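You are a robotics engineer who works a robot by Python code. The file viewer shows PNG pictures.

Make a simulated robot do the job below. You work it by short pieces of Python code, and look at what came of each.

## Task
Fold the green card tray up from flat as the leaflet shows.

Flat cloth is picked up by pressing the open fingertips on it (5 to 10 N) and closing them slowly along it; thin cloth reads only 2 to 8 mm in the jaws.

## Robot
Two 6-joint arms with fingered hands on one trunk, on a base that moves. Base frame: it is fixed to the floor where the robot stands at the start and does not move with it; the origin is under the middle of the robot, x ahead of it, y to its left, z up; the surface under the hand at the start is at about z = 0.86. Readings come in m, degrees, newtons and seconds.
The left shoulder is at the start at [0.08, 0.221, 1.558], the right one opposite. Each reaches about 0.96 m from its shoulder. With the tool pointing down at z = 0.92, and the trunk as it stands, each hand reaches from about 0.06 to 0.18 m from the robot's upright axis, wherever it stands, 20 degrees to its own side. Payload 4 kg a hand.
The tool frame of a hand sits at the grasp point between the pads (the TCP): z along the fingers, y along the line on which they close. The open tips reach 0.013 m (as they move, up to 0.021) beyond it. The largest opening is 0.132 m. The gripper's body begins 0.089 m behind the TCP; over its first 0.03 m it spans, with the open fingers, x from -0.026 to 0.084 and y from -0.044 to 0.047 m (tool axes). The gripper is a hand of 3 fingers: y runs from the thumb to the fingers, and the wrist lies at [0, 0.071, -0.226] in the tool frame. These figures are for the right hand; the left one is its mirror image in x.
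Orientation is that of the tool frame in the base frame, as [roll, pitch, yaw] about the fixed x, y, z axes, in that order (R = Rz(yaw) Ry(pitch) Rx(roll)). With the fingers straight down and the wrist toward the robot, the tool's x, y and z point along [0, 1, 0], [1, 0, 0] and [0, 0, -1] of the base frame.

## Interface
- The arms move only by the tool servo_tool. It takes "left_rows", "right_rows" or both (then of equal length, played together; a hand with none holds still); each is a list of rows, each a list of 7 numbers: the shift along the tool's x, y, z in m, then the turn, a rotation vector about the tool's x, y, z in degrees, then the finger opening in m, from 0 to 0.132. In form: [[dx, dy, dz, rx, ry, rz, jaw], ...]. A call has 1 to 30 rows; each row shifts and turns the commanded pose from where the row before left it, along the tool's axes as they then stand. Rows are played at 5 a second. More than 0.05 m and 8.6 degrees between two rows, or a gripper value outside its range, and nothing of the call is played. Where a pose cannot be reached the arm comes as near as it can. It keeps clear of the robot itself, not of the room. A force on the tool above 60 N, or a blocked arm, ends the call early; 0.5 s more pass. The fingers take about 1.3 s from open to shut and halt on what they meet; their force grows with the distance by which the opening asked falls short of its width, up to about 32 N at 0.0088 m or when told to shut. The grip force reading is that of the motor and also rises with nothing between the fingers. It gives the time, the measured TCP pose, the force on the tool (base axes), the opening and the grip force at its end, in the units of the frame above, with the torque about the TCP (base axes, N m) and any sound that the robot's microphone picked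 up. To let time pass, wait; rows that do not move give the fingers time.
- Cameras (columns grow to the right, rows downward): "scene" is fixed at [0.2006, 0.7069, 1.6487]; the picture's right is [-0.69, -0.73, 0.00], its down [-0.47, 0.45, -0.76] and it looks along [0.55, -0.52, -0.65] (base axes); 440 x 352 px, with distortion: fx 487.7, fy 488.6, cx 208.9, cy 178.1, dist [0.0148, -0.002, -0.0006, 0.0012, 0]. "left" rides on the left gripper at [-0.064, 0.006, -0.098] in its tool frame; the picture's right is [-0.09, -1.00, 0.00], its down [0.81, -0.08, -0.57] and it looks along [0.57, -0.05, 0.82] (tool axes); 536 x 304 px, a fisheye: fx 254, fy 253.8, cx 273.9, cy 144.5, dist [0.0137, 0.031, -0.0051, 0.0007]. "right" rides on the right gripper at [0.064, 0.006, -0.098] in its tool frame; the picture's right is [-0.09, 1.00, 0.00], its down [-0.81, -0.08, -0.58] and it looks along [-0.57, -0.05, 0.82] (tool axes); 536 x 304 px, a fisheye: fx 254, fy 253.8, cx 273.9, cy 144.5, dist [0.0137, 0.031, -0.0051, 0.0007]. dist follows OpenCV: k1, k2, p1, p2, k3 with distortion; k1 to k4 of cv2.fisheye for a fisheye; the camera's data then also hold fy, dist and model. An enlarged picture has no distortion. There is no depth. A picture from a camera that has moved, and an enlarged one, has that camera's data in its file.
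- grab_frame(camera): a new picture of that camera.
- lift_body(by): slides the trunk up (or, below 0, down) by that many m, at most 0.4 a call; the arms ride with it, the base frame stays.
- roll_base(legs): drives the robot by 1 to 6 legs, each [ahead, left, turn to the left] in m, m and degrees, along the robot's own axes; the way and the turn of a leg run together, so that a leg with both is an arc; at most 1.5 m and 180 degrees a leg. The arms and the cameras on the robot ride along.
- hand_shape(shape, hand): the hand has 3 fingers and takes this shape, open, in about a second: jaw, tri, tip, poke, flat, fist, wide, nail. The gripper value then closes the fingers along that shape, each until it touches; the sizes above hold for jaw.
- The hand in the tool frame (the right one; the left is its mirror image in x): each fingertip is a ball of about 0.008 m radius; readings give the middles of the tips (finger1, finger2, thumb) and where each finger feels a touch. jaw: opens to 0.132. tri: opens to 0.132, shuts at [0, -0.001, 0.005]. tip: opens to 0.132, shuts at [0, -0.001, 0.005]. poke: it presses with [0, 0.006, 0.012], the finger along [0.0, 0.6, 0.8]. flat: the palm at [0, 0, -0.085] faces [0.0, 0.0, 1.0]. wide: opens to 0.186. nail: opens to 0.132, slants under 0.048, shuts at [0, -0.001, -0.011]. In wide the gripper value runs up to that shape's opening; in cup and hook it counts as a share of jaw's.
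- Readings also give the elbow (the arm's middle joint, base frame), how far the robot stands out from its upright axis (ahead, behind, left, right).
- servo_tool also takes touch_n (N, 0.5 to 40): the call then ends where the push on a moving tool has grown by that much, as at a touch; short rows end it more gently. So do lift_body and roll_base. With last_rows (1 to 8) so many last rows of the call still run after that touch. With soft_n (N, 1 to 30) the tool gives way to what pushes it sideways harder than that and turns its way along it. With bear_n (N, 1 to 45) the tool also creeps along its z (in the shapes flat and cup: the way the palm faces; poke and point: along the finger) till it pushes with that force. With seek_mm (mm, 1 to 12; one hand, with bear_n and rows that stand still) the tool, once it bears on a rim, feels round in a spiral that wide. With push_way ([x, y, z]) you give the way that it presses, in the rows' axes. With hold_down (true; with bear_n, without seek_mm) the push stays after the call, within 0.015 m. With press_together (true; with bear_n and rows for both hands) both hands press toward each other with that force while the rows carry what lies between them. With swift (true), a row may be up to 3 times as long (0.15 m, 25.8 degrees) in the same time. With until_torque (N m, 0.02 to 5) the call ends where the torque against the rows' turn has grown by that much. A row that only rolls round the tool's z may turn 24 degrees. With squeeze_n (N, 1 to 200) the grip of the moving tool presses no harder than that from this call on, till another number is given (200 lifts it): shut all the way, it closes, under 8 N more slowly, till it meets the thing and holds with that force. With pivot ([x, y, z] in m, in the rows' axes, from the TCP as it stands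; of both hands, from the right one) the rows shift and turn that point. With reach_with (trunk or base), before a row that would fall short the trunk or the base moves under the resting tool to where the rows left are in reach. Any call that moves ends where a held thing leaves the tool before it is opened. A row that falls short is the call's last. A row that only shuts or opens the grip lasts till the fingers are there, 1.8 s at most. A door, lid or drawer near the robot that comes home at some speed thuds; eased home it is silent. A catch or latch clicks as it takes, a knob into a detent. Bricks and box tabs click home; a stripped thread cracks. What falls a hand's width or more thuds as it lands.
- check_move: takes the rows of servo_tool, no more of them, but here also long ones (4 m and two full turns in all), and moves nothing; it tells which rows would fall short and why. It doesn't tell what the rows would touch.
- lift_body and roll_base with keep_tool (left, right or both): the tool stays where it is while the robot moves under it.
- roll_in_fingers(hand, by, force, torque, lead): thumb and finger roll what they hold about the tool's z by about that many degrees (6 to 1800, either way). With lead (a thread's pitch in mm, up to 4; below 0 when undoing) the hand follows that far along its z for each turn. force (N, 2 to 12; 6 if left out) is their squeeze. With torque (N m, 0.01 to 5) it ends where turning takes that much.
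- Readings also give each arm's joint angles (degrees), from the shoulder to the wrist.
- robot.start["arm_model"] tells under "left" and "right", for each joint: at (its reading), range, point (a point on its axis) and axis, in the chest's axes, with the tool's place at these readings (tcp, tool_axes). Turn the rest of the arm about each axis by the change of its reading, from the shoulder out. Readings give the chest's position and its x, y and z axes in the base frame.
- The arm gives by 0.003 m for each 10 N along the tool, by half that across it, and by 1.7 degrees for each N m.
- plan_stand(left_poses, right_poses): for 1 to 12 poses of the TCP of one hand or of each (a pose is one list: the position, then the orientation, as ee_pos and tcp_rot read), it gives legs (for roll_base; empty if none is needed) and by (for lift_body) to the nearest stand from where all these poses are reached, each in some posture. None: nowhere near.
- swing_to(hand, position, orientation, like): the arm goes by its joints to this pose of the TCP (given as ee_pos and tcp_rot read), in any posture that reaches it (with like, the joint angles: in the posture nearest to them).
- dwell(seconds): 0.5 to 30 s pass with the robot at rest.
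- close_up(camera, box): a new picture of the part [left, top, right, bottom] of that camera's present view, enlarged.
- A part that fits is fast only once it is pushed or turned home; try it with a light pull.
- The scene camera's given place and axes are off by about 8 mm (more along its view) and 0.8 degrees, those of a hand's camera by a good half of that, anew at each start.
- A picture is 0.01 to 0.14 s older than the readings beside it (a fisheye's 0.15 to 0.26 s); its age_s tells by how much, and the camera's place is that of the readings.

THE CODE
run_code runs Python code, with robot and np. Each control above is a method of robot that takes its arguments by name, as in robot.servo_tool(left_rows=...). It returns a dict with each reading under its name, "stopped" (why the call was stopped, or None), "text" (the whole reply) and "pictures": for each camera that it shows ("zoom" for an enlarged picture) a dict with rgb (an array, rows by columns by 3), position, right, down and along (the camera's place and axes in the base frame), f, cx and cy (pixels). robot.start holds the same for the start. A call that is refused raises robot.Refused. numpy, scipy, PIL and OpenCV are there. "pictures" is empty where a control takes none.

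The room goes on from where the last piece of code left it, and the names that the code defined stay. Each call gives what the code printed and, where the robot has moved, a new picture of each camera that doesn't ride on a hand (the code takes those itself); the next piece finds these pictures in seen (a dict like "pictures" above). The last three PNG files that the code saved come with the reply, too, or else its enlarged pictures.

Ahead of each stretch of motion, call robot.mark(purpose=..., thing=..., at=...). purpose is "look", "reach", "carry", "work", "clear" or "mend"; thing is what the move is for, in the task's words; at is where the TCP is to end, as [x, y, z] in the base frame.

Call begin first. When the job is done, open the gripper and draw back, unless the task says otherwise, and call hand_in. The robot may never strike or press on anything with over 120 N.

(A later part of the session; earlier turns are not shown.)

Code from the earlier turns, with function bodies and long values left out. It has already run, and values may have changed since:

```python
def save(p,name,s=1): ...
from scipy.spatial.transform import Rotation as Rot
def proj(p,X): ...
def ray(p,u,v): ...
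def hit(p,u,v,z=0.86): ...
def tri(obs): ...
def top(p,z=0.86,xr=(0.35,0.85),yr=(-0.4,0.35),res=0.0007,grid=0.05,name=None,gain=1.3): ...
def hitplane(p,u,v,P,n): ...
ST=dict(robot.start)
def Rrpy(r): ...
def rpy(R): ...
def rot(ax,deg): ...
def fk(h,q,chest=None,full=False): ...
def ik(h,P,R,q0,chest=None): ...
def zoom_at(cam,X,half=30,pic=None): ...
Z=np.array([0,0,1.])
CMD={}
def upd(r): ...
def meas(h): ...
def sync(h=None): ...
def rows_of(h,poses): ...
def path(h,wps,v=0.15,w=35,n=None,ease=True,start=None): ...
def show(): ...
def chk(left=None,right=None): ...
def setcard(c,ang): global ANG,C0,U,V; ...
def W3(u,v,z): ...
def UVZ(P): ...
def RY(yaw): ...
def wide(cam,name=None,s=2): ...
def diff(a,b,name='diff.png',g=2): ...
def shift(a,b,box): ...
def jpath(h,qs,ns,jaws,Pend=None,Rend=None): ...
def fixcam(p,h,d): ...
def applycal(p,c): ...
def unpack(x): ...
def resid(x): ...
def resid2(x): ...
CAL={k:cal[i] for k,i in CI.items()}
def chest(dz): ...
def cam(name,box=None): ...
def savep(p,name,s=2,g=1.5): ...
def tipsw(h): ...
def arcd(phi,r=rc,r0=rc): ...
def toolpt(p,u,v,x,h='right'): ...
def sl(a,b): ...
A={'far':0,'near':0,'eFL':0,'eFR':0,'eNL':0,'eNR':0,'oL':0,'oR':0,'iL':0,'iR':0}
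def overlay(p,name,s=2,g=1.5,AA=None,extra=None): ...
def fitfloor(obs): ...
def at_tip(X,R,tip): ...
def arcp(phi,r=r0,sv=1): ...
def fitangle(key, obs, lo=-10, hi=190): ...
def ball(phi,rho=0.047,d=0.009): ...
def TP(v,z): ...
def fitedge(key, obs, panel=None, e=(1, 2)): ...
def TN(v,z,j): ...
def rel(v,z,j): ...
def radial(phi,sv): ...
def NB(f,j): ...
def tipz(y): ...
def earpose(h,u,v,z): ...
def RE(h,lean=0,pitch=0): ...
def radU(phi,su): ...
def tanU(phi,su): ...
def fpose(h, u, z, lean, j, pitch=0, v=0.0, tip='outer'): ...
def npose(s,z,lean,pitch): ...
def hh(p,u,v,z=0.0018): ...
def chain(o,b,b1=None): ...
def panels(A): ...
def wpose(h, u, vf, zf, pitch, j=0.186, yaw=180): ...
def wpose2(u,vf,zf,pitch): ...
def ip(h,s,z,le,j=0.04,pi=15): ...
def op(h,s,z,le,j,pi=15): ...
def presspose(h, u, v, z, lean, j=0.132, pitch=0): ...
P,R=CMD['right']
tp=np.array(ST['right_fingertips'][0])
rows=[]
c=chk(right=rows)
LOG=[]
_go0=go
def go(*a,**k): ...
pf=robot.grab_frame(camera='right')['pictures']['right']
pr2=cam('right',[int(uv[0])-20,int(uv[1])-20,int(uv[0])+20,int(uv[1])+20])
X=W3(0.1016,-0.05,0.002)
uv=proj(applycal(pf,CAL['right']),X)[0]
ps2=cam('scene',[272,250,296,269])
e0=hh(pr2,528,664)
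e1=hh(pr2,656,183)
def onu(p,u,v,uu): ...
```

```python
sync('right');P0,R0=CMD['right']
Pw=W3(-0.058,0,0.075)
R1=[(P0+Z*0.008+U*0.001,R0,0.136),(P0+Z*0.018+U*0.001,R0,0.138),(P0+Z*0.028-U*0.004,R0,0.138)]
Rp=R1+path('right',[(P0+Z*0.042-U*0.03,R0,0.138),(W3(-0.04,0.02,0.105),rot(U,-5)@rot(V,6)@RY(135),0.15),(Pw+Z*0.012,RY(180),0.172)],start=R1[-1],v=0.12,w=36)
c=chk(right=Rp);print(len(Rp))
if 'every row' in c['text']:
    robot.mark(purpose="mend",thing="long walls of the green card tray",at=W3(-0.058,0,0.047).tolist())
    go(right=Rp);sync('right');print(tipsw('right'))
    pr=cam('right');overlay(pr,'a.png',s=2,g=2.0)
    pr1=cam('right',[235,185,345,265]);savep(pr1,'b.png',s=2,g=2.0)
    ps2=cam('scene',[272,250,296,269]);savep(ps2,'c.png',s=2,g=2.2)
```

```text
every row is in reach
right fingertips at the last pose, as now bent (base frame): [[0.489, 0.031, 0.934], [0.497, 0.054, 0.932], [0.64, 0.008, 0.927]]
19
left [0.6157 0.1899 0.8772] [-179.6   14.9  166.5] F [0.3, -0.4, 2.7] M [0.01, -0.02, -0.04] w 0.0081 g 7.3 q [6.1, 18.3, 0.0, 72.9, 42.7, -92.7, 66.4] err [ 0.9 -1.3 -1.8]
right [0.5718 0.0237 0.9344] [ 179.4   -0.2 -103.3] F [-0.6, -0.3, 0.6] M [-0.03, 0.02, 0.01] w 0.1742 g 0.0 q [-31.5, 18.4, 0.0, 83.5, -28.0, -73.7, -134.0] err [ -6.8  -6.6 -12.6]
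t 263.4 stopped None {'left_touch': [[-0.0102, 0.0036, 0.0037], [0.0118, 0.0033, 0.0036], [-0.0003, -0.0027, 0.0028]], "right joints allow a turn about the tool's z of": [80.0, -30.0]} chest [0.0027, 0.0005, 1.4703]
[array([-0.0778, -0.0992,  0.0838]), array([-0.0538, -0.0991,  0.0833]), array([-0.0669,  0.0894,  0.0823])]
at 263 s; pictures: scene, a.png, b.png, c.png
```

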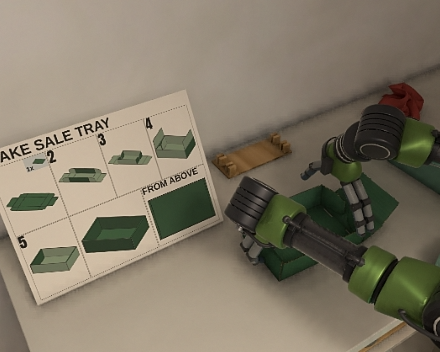

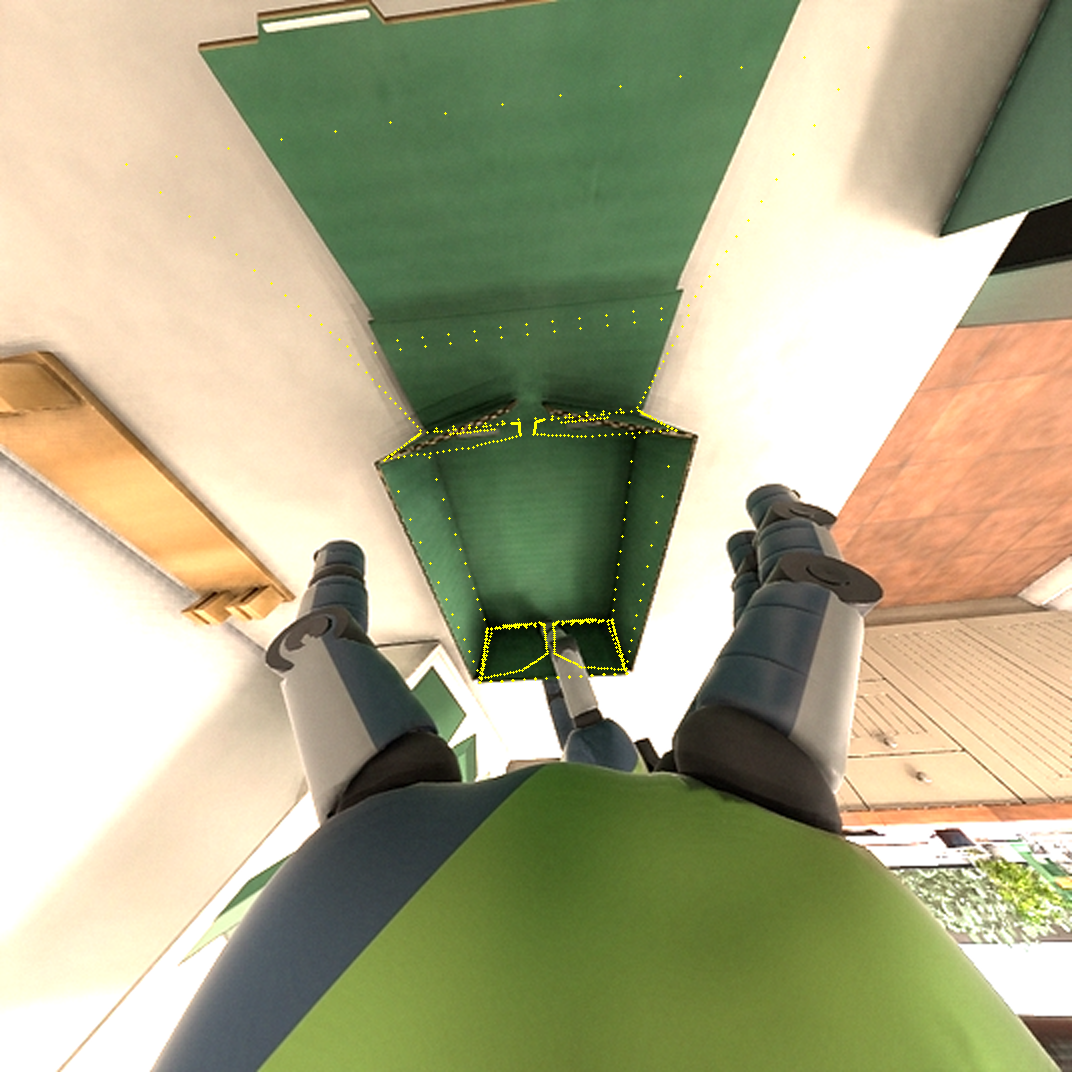

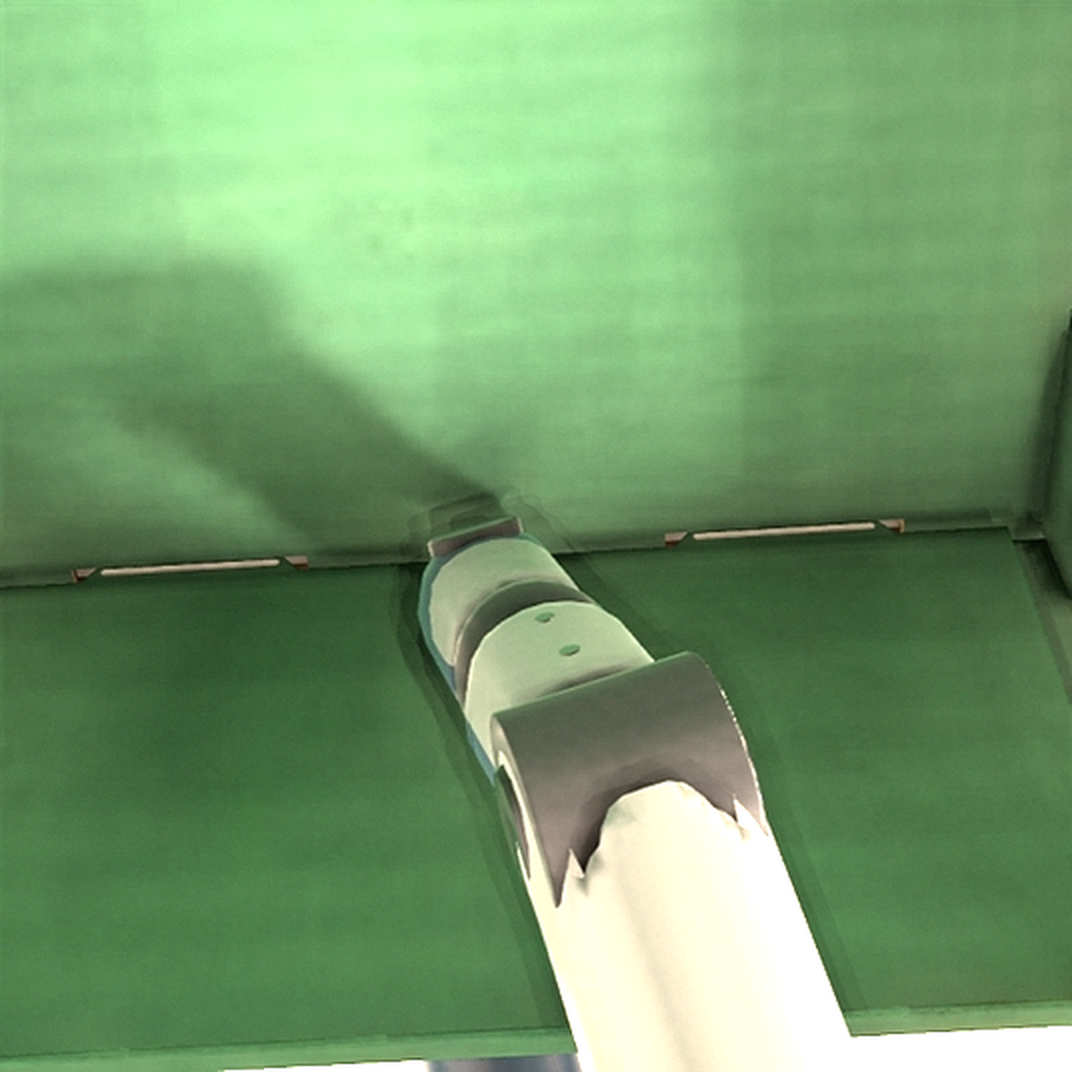

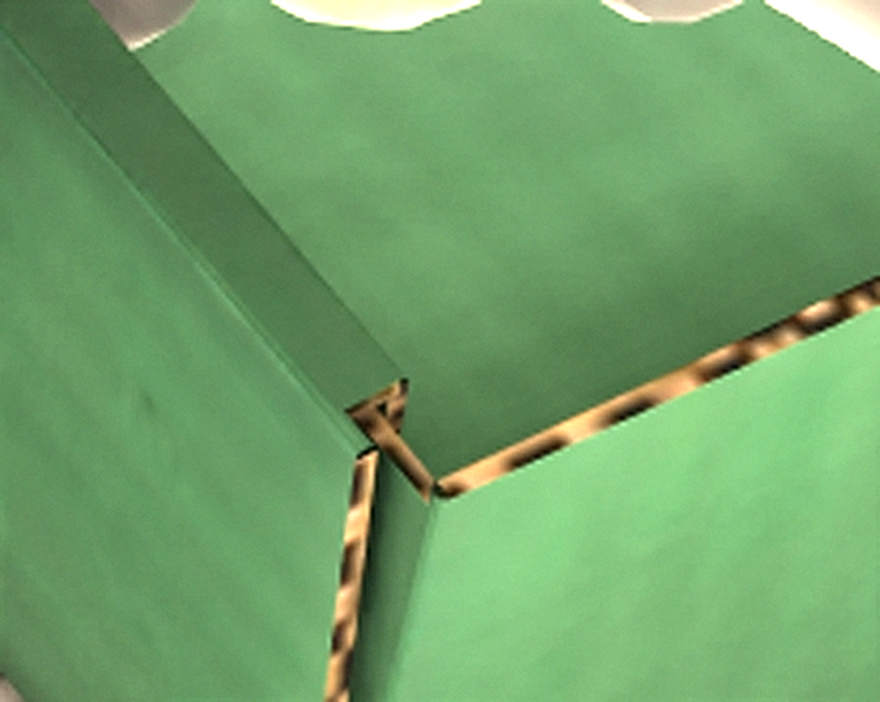

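```python
R=RY(180)
Rp=path('right',[(W3(-0.058,0,0.046),R,0.17)],v=0.07,ease=False)+[(W3(-0.058,0.0,z),R,j) for z,j in[(0.0465,0.16),(0.0475,0.15),(0.0475,0.14),(0.047,0.13),(0.047,0.13)]]
go(right=Rp,squeeze_n=8)
sync('left');PL,RL=CMD['left']
robot.mark(purpose="clear",thing="left inner wall of the green card tray",at=(PL+Z*0.004).tolist())
go(left=[(PL+Z*0.002,RL,0.013),(PL+Z*0.004,RL,0.018),(PL+Z*0.006,RL,0.022)])
print(tipsw('left'),tipsw('right'))
pr1=cam('right',[235,185,345,265]);savep(pr1,'b.png',s=2,g=2.0)
ps2=cam('scene',[272,250,296,269]);savep(ps2,'c.png',s=2,g=2.2)
```

```text
left [0.6155 0.1899 0.8772] [-179.6   14.9  166.6] F [0.4, -1.1, 3.7] M [-0.01, 0.0, 0.0] w 0.008 g 6.9 q [6.1, 18.4, 0.0, 72.7, 42.7, -92.6, 66.4] err [ 0.7 -1.3 -1.8]
right [0.5804 0.0303 0.91  ] [-1.799e+02 -1.000e-01 -1.029e+02] F [-0.5, -0.9, 6.0] M [-0.08, 0.03, 0.0] w 0.1403 g 8.0 q [-31.8, 19.5, 0.0, 77.7, -29.2, -68.9, -131.5] err [ 1.8 -0.   3. ]
t 266.3 stopped None {'left_touch': [[-0.0108, 0.0025, 0.0035], [0.012, 0.0037, 0.0039], [0.0002, -0.003, 0.0031]], 'right_touch': [[0.0125, 0.0714, -0.009], [-0.0109, 0.0704, -0.0092], [-0.0004, -0.066, -0.0088]], "right joints allow a turn about the tool's z of": [310.0, -30.0]} chest [0.0028, 0.0005, 1.472]
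left [0.6146 0.19   0.8828] [-179.6   14.8  166.6] F [0.2, 0.2, 0.1] M [0.01, -0.02, -0.02] w 0.0234 g 0.0 q [6.1, 18.3, 0.0, 73.7, 42.7, -93.3, 67.0] err [-0.9  0.1 -0.4]
right [0.58   0.0304 0.9101] [-180.    -0.2 -102.9] F [-1.0, 0.6, 6.6] M [0.0, 0.03, -0.01] w 0.1394 g 8.1 q [-31.8, 19.5, 0.0, 77.7, -29.1, -69.0, -131.6] err [1.4 0.1 3.1]
t 267.5 stopped None {'right_touch': [[0.0117, 0.0703, -0.0085], [-0.011, 0.0696, -0.0076], [-0.0004, -0.0658, -0.0083]], "left joints allow a turn about the tool's z of": [70.0, -90.0]} chest [0.0027, 0.0008, 1.472]
[array([0.1233, 0.0113, 0.021 ]), array([ 0.1241, -0.0118,  0.0152]), array([ 0.087 , -0.0002,  0.0192])] [array([-0.0703, -0.0773,  0.0472]), array([-0.0456, -0.0771,  0.0471]), array([-0.0576,  0.0781,  0.0459])]
at 267 s; pictures: scene, b.png, c.png
```

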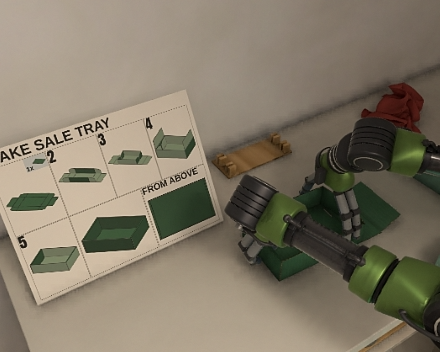

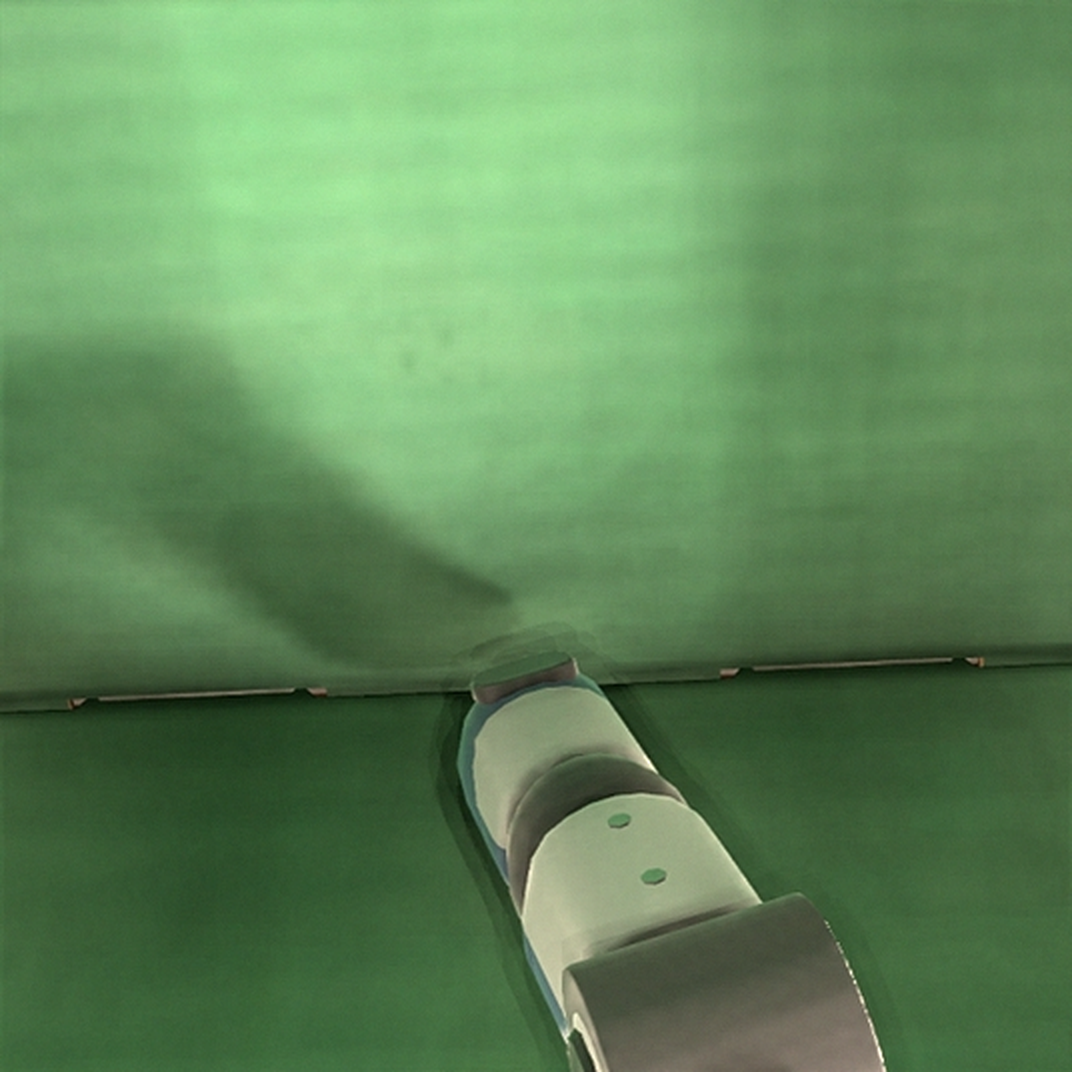

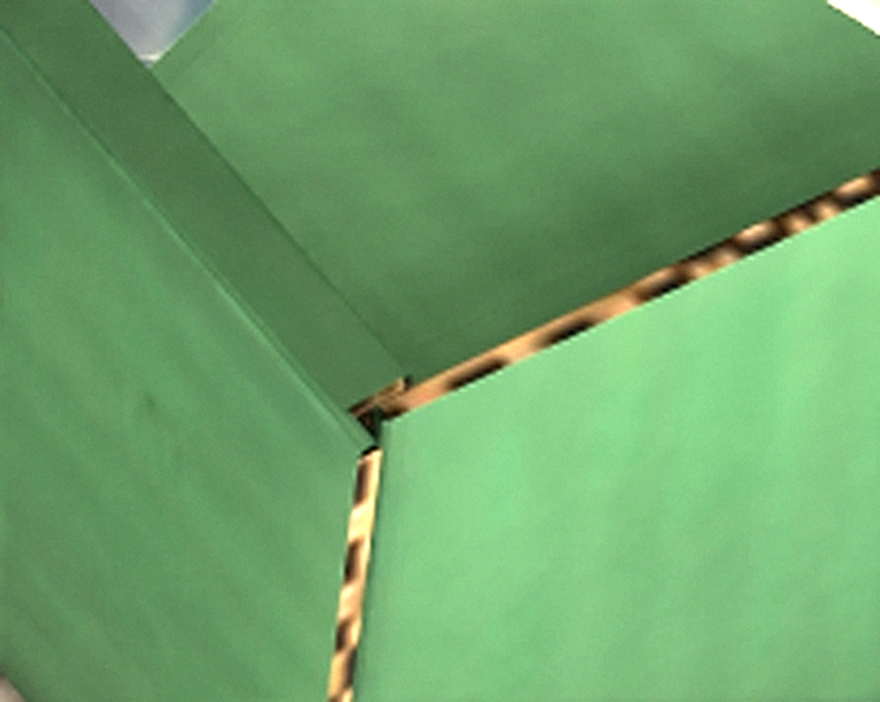

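```python
sync('left');PL,RL=CMD['left']
a=fpose('left',0.1045,0.0755,0,0.0,15,tip='inner')
Lp=path('left',[(PL+Z*0.048,RL,0.022),(PL+Z*0.059+U*0.003,RL,0.012),a],v=0.09)+[a]
robot.mark(purpose="work",thing="top of the left inner wall (press the tabs home)",at=(a[0]-Z*0.006).tolist())
go(left=Lp,squeeze_n=15);print(tipsw('left'))
pz=cam('left',[190,60,330,200]);savep(pz,'a.png',s=2,g=2.0)
```

```text
left [0.6175 0.1969 0.94  ] [-179.8   15.2  167.1] F [0.1, 0.1, 0.1] M [0.0, 0.01, -0.03] w 0.0 g 6.7 q [6.8, 18.4, 0.0, 83.1, 43.2, -100.1, 73.1] err [ 0.9 -0.7  0.6]
right [0.5797 0.0296 0.91  ] [ 179.9    0.  -102.8] F [-1.7, 0.3, 6.2] M [0.01, 0.04, 0.0] w 0.1387 g 8.1 q [-31.8, 19.5, 0.0, 77.7, -29.0, -69.1, -131.6] err [ 1.1 -0.7  3. ]
t 269.5 stopped None {'right_touch': [[0.0123, 0.07, -0.008], [-0.0114, 0.0695, -0.0086], [-0.0003, -0.0659, -0.0077]], "left joints allow a turn about the tool's z of": [30.0, -90.0]} chest [0.0026, 0.0008, 1.472]
[array([0.1185, 0.0128, 0.0779]), array([ 0.1178, -0.0114,  0.0715]), array([0.1057, 0.0013, 0.0759])]
at 269 s; pictures: scene, a.png
```

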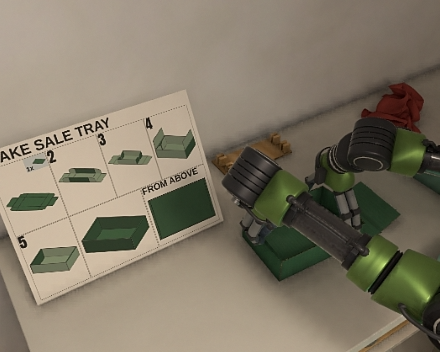

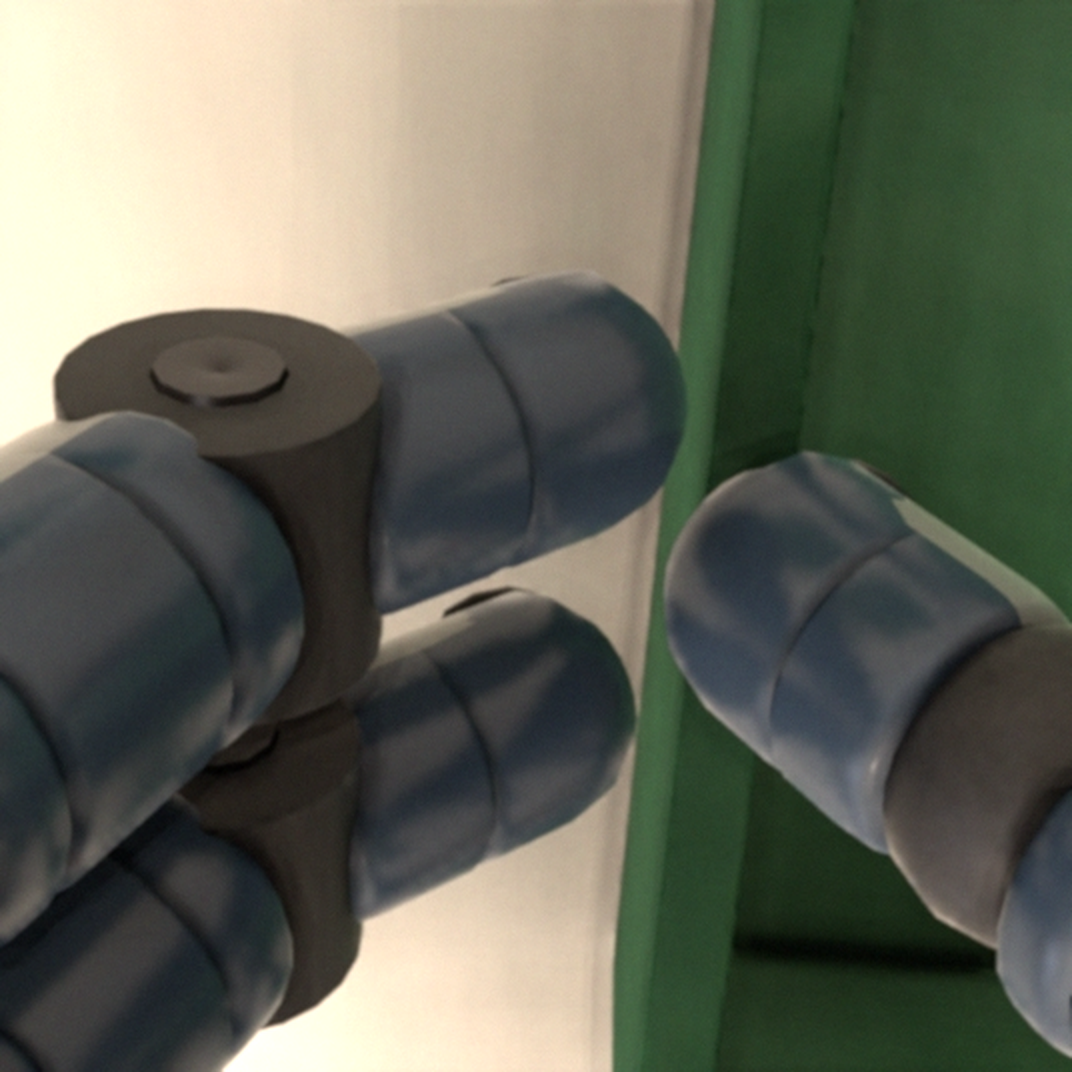

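```python
sync('left');PL,RL=CMD['left']
go(left=[(PL-U*0.0005,RL,0.0)]*8,bear_n=22,push_way=(RL.T@-Z).tolist());print(tipsw('left'))
pr1=cam('right',[235,185,345,265]);savep(pr1,'b.png',s=2,g=2.0)
ps2=cam('scene',[272,250,296,269]);savep(ps2,'c.png',s=2,g=2.2)
```

```text
left [0.6183 0.1994 0.9207] [-179.9   15.5  167. ] F [0.7, 4.7, 14.5] M [-0.08, 0.02, 0.01] w 0.0 g 14.4 q [7.0, 18.5, 0.0, 79.7, 42.9, -97.5, 70.5] err [0. 0. 0.]
right [0.5795 0.0293 0.91  ] [-1.800e+02 -1.000e-01 -1.028e+02] F [-1.2, -0.6, 6.9] M [0.02, 0.14, 0.01] w 0.1383 g 7.8 q [-31.7, 19.5, 0.0, 77.5, -29.0, -68.9, -131.6] err [ 0.9 -1.   3. ]
t 271.4 stopped None {'left_mean force': [0.28, 2.79, 10.9], 'left_touch': [None, None, [0.0009, -0.0017, 0.0022]], 'right_mean force': [-1.25, 0.1, 6.17], 'right_touch': [[0.0123, 0.0704, -0.0078], [-0.0117, 0.0695, -0.0079], [0.0005, -0.0668, -0.0085]], "left joints allow a turn about the tool's z of": [40.0, -90.0]} chest [0.0003, 0.0011, 1.471]
[array([0.1178, 0.013 , 0.0606]), array([ 0.119 , -0.0102,  0.0537]), array([ 0.116 , -0.0002,  0.0612])]
at 271 s; pictures: scene, b.png, c.png
```

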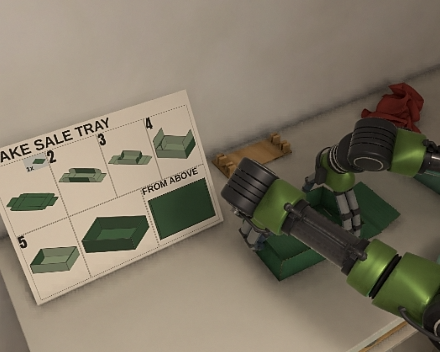

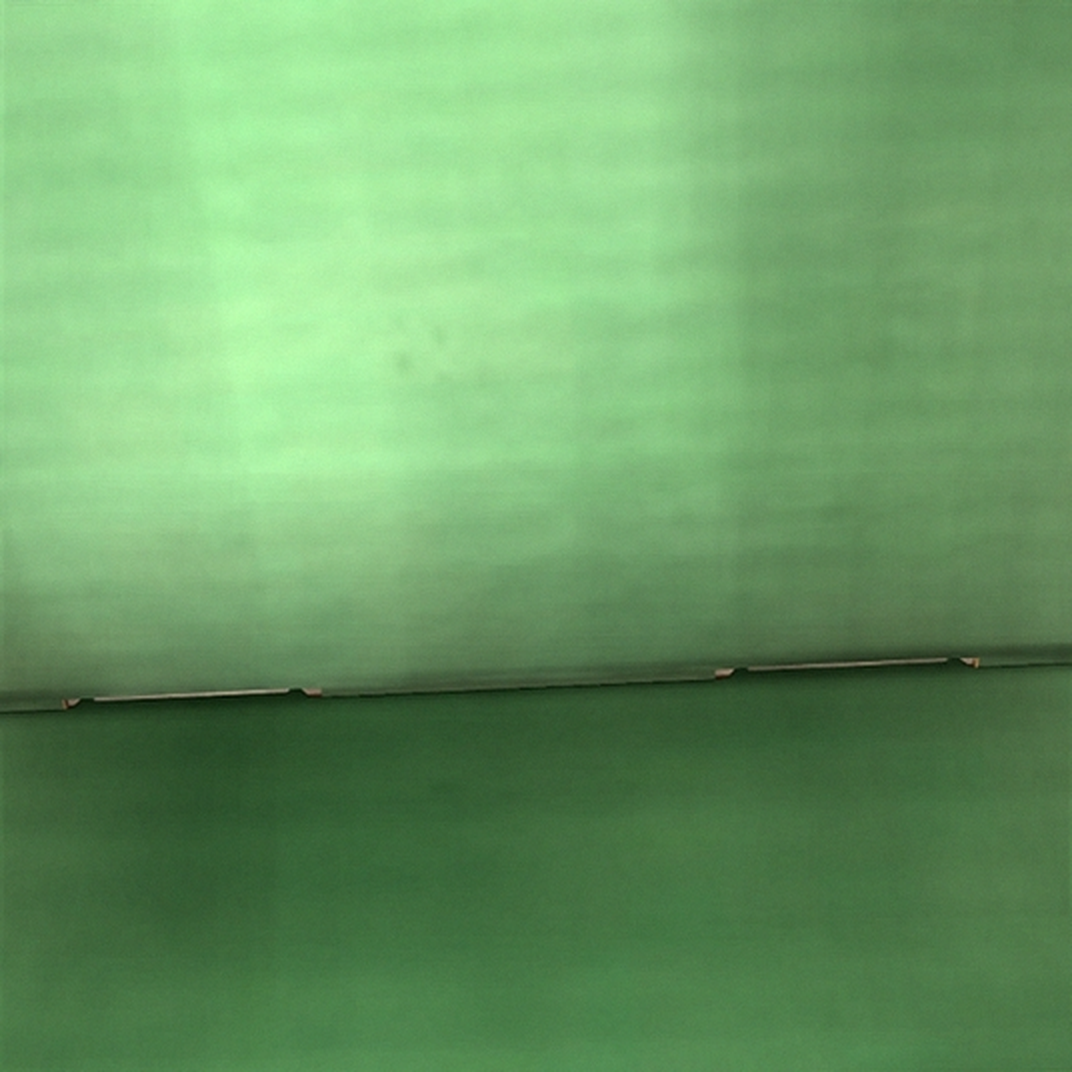

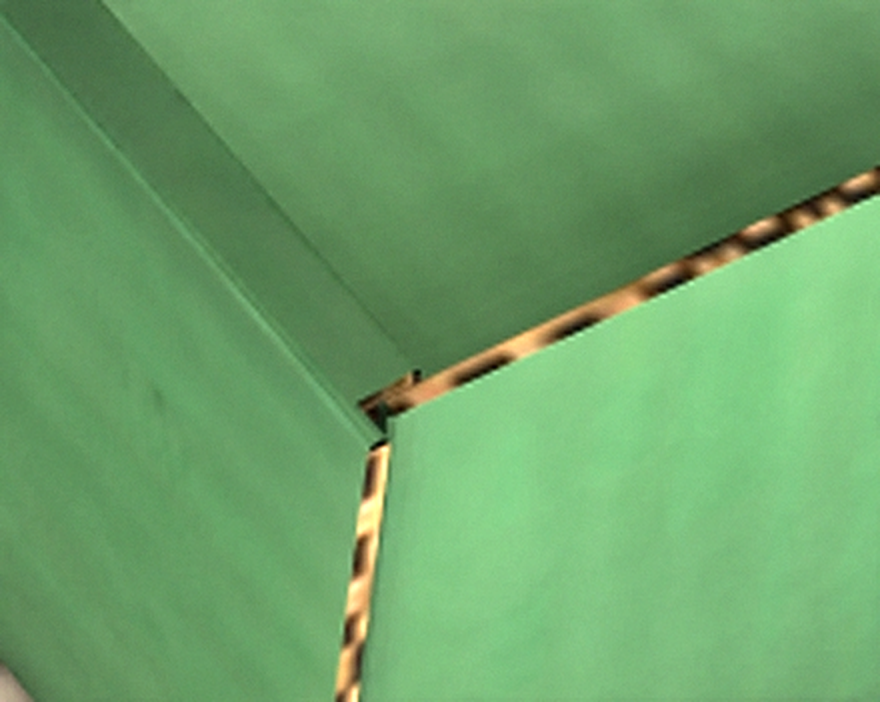

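```python
sync('left');PL,RL=CMD['left']
RP=rot(U,-15)@RY(90)
go(left=[(PL+Z*0.012,RL,0.0),(PL+Z*0.024,RL,0.006)],quiet=True);sync('left')
Pp=W3(0.1055,0,0.024)
Lp=path('left',[(W3(0.1055,0,0.079),RP,0.026),(Pp,RP,0.026)],v=0.09)+[(Pp,RP,0.012),(Pp,RP,0.0),(Pp,RP,0.0),(Pp-Z*0.002,RP,0.0),(Pp-Z*0.004,RP,0.0)]
robot.mark(purpose="reach",thing="left end wall of the green card tray (hold it)",at=Pp.tolist())
go(left=Lp,squeeze_n=26);print(tipsw('left'))
pr=cam('right');overlay(pr,'a.png',s=2,g=2.0)
pr1=cam('right',[235,185,345,265]);savep(pr1,'b.png',s=2,g=2.0)
pl=cam('left');overlay(pl,'c.png',s=2,g=2.0)
```

```text
left [0.6162 0.189  0.8835] [180.   15.1 167. ] F [0.2, 0.3, 4.3] M [0.07, -0.05, 0.02] w 0.0043 g 25.8 q [5.8, 17.9, 0.0, 74.5, 42.4, -92.7, 67.5] err [ 0.4 -0.5  3.5]
right [0.58   0.0291 0.9098] [-179.8    0.  -102.9] F [0.4, 0.5, 6.6] M [0.0, 0.02, 0.03] w 0.139 g 8.1 q [-31.8, 19.4, 0.0, 77.7, -29.1, -68.9, -131.5] err [ 1.4 -1.2  2.8]
t 276.3 stopped None {'left_touch': [[-0.0111, 0.0037, 0.0052], [0.0125, 0.0044, 0.0052], [-0.0003, -0.0024, 0.0029]], 'right_touch': [[0.0128, 0.0691, -0.0094], [-0.0107, 0.0694, -0.0086], [0.0003, -0.0666, -0.008]], "left joints allow a turn about the tool's z of": [250.0, -90.0]} chest [0.0012, 0.0011, 1.4707]
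[array([0.114 , 0.0128, 0.0224]), array([ 0.114 , -0.0103,  0.0161]), array([0.0964, 0.0012, 0.0209])]
at 276 s; pictures: scene, a.png, b.png, c.png
```

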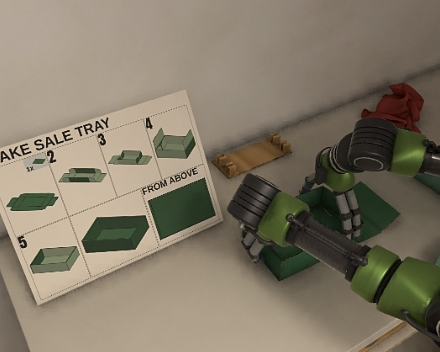

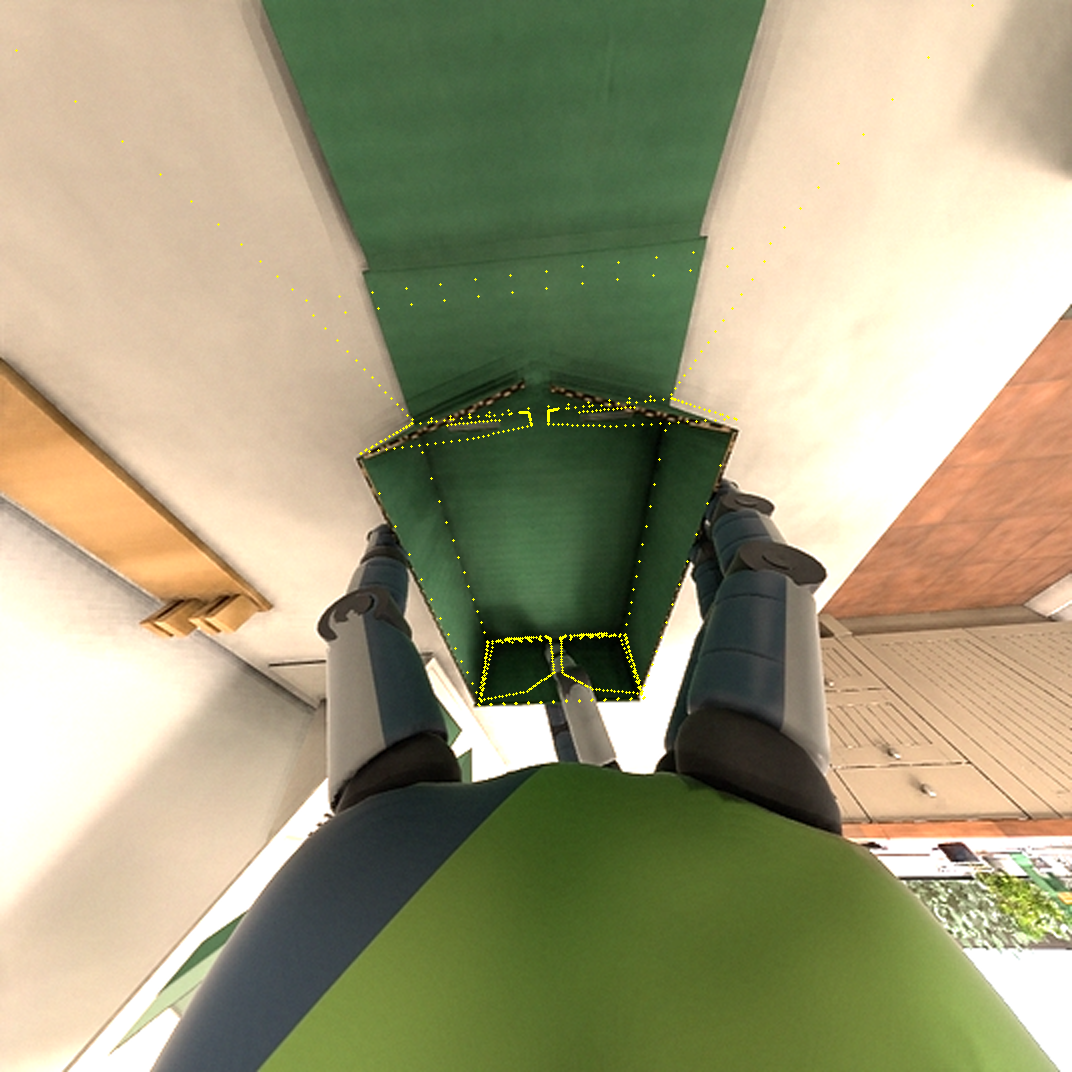

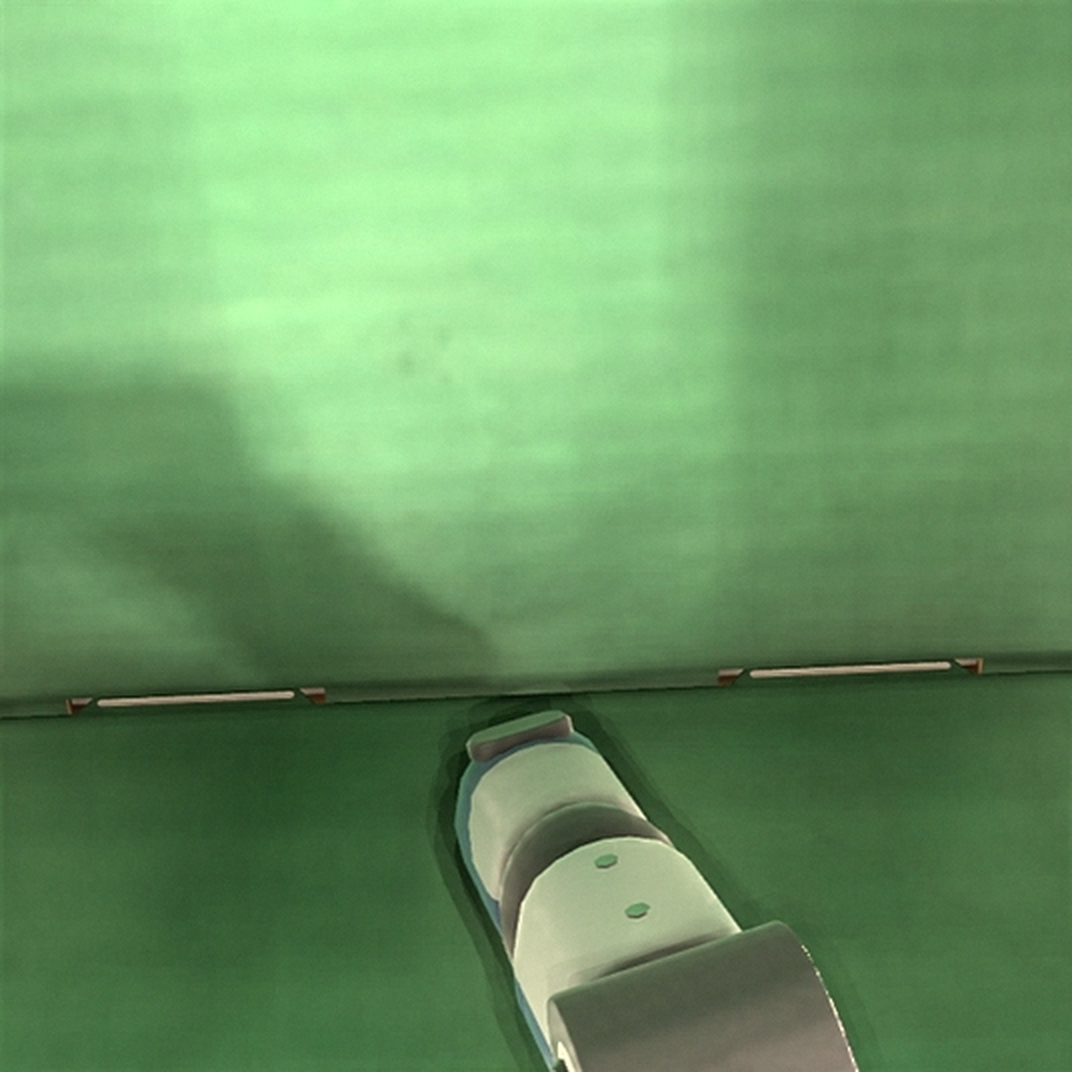

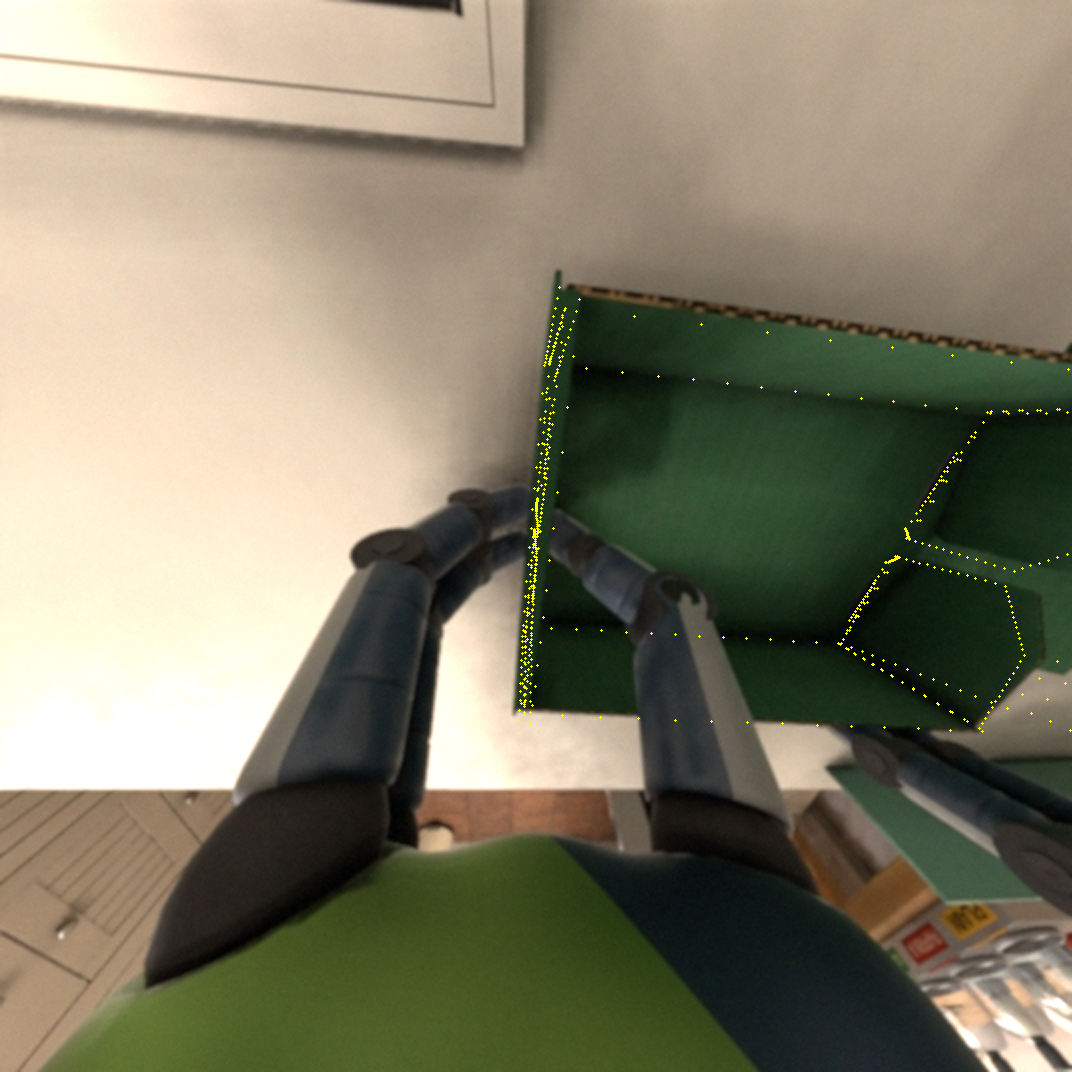

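```python
sync('right');P0,R0=CMD['right']
e0=earpose('right',0.095,0.05,0.082);e1=earpose('right',0.133,0.035,0.072);e2=earpose('right',0.134,0.035,0.04);e3=earpose('right',0.107,0.035,0.037)
print([round(x[2],3) for x in(e0,e1,e2,e3)],Rot.from_matrix(e2[1]@RY(180).T).as_rotvec(degrees=True))
R1=[(P0,R0,0.15),(P0+Z*0.01,R0,0.156)]
Rp=R1+path('right',[(P0+Z*0.032-U*0.005,R0,0.145),e0,e1,e2],start=R1[-1],v=0.1)
Rp+=path('right',[e3],start=Rp[-1],v=0.045)
c=chk(right=Rp);print(len(Rp))
if 'every row' in c['text']:
    robot.mark(purpose="mend",thing="right ears of the green card tray",at=e3[0].tolist())
    go(right=Rp,squeeze_n=200);print(tipsw('right'))
    A.update(oR=30,iR=17,eFR=98,eNR=98,far=91,near=92,rL=87)
    ps=cam('scene',[260,130,420,258]);pl=cam('left');pr=cam('right')
    overlay(ps,'a.png',s=2);overlay(pl,'b.png',s=2);overlay(pr,'c.png',s=2)
```

```text
[0.082, 0.052, 0.052, 0.052] [0.         0.         9.87088961]
every row is in reach
right fingertips at the last pose, as now bent (base frame): [[0.489, -0.03, 0.895], [0.491, -0.006, 0.895], [0.645, -0.027, 0.895]]
18
left [0.6165 0.1891 0.8834] [-180.    15.3  167. ] F [0.0, 0.0, 6.0] M [0.07, -0.02, 0.01] w 0.0043 g 26.0 q [5.8, 17.8, 0.0, 74.6, 42.4, -92.7, 67.5] err [ 0.7 -0.4  3.4]
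right [ 0.5665 -0.022   0.8977] [ 1.799e+02 -1.000e-01 -9.350e+01] F [-0.2, -0.6, 0.5] M [0.02, 0.01, 0.03] w 0.0507 g 0.1 q [-26.1, 12.3, 0.0, 85.9, -20.7, -63.7, -147.0] err [-0.6  1.4 -3.8]
t 281.9 stopped None {'left_touch': [[-0.0114, 0.0041, 0.0049], [0.0123, 0.0043, 0.0053], [0.0003, -0.003, 0.0024]], "right joints allow a turn about the tool's z of": [100.0, -20.0]} chest [0.0022, 0.001, 1.4712]
[array([-0.1286, -0.0306,  0.0319]), array([-0.1055, -0.0347,  0.0316]), array([-0.1057,  0.0349,  0.0333])]
at 282 s; pictures: scene, a.png, b.png, c.png
```

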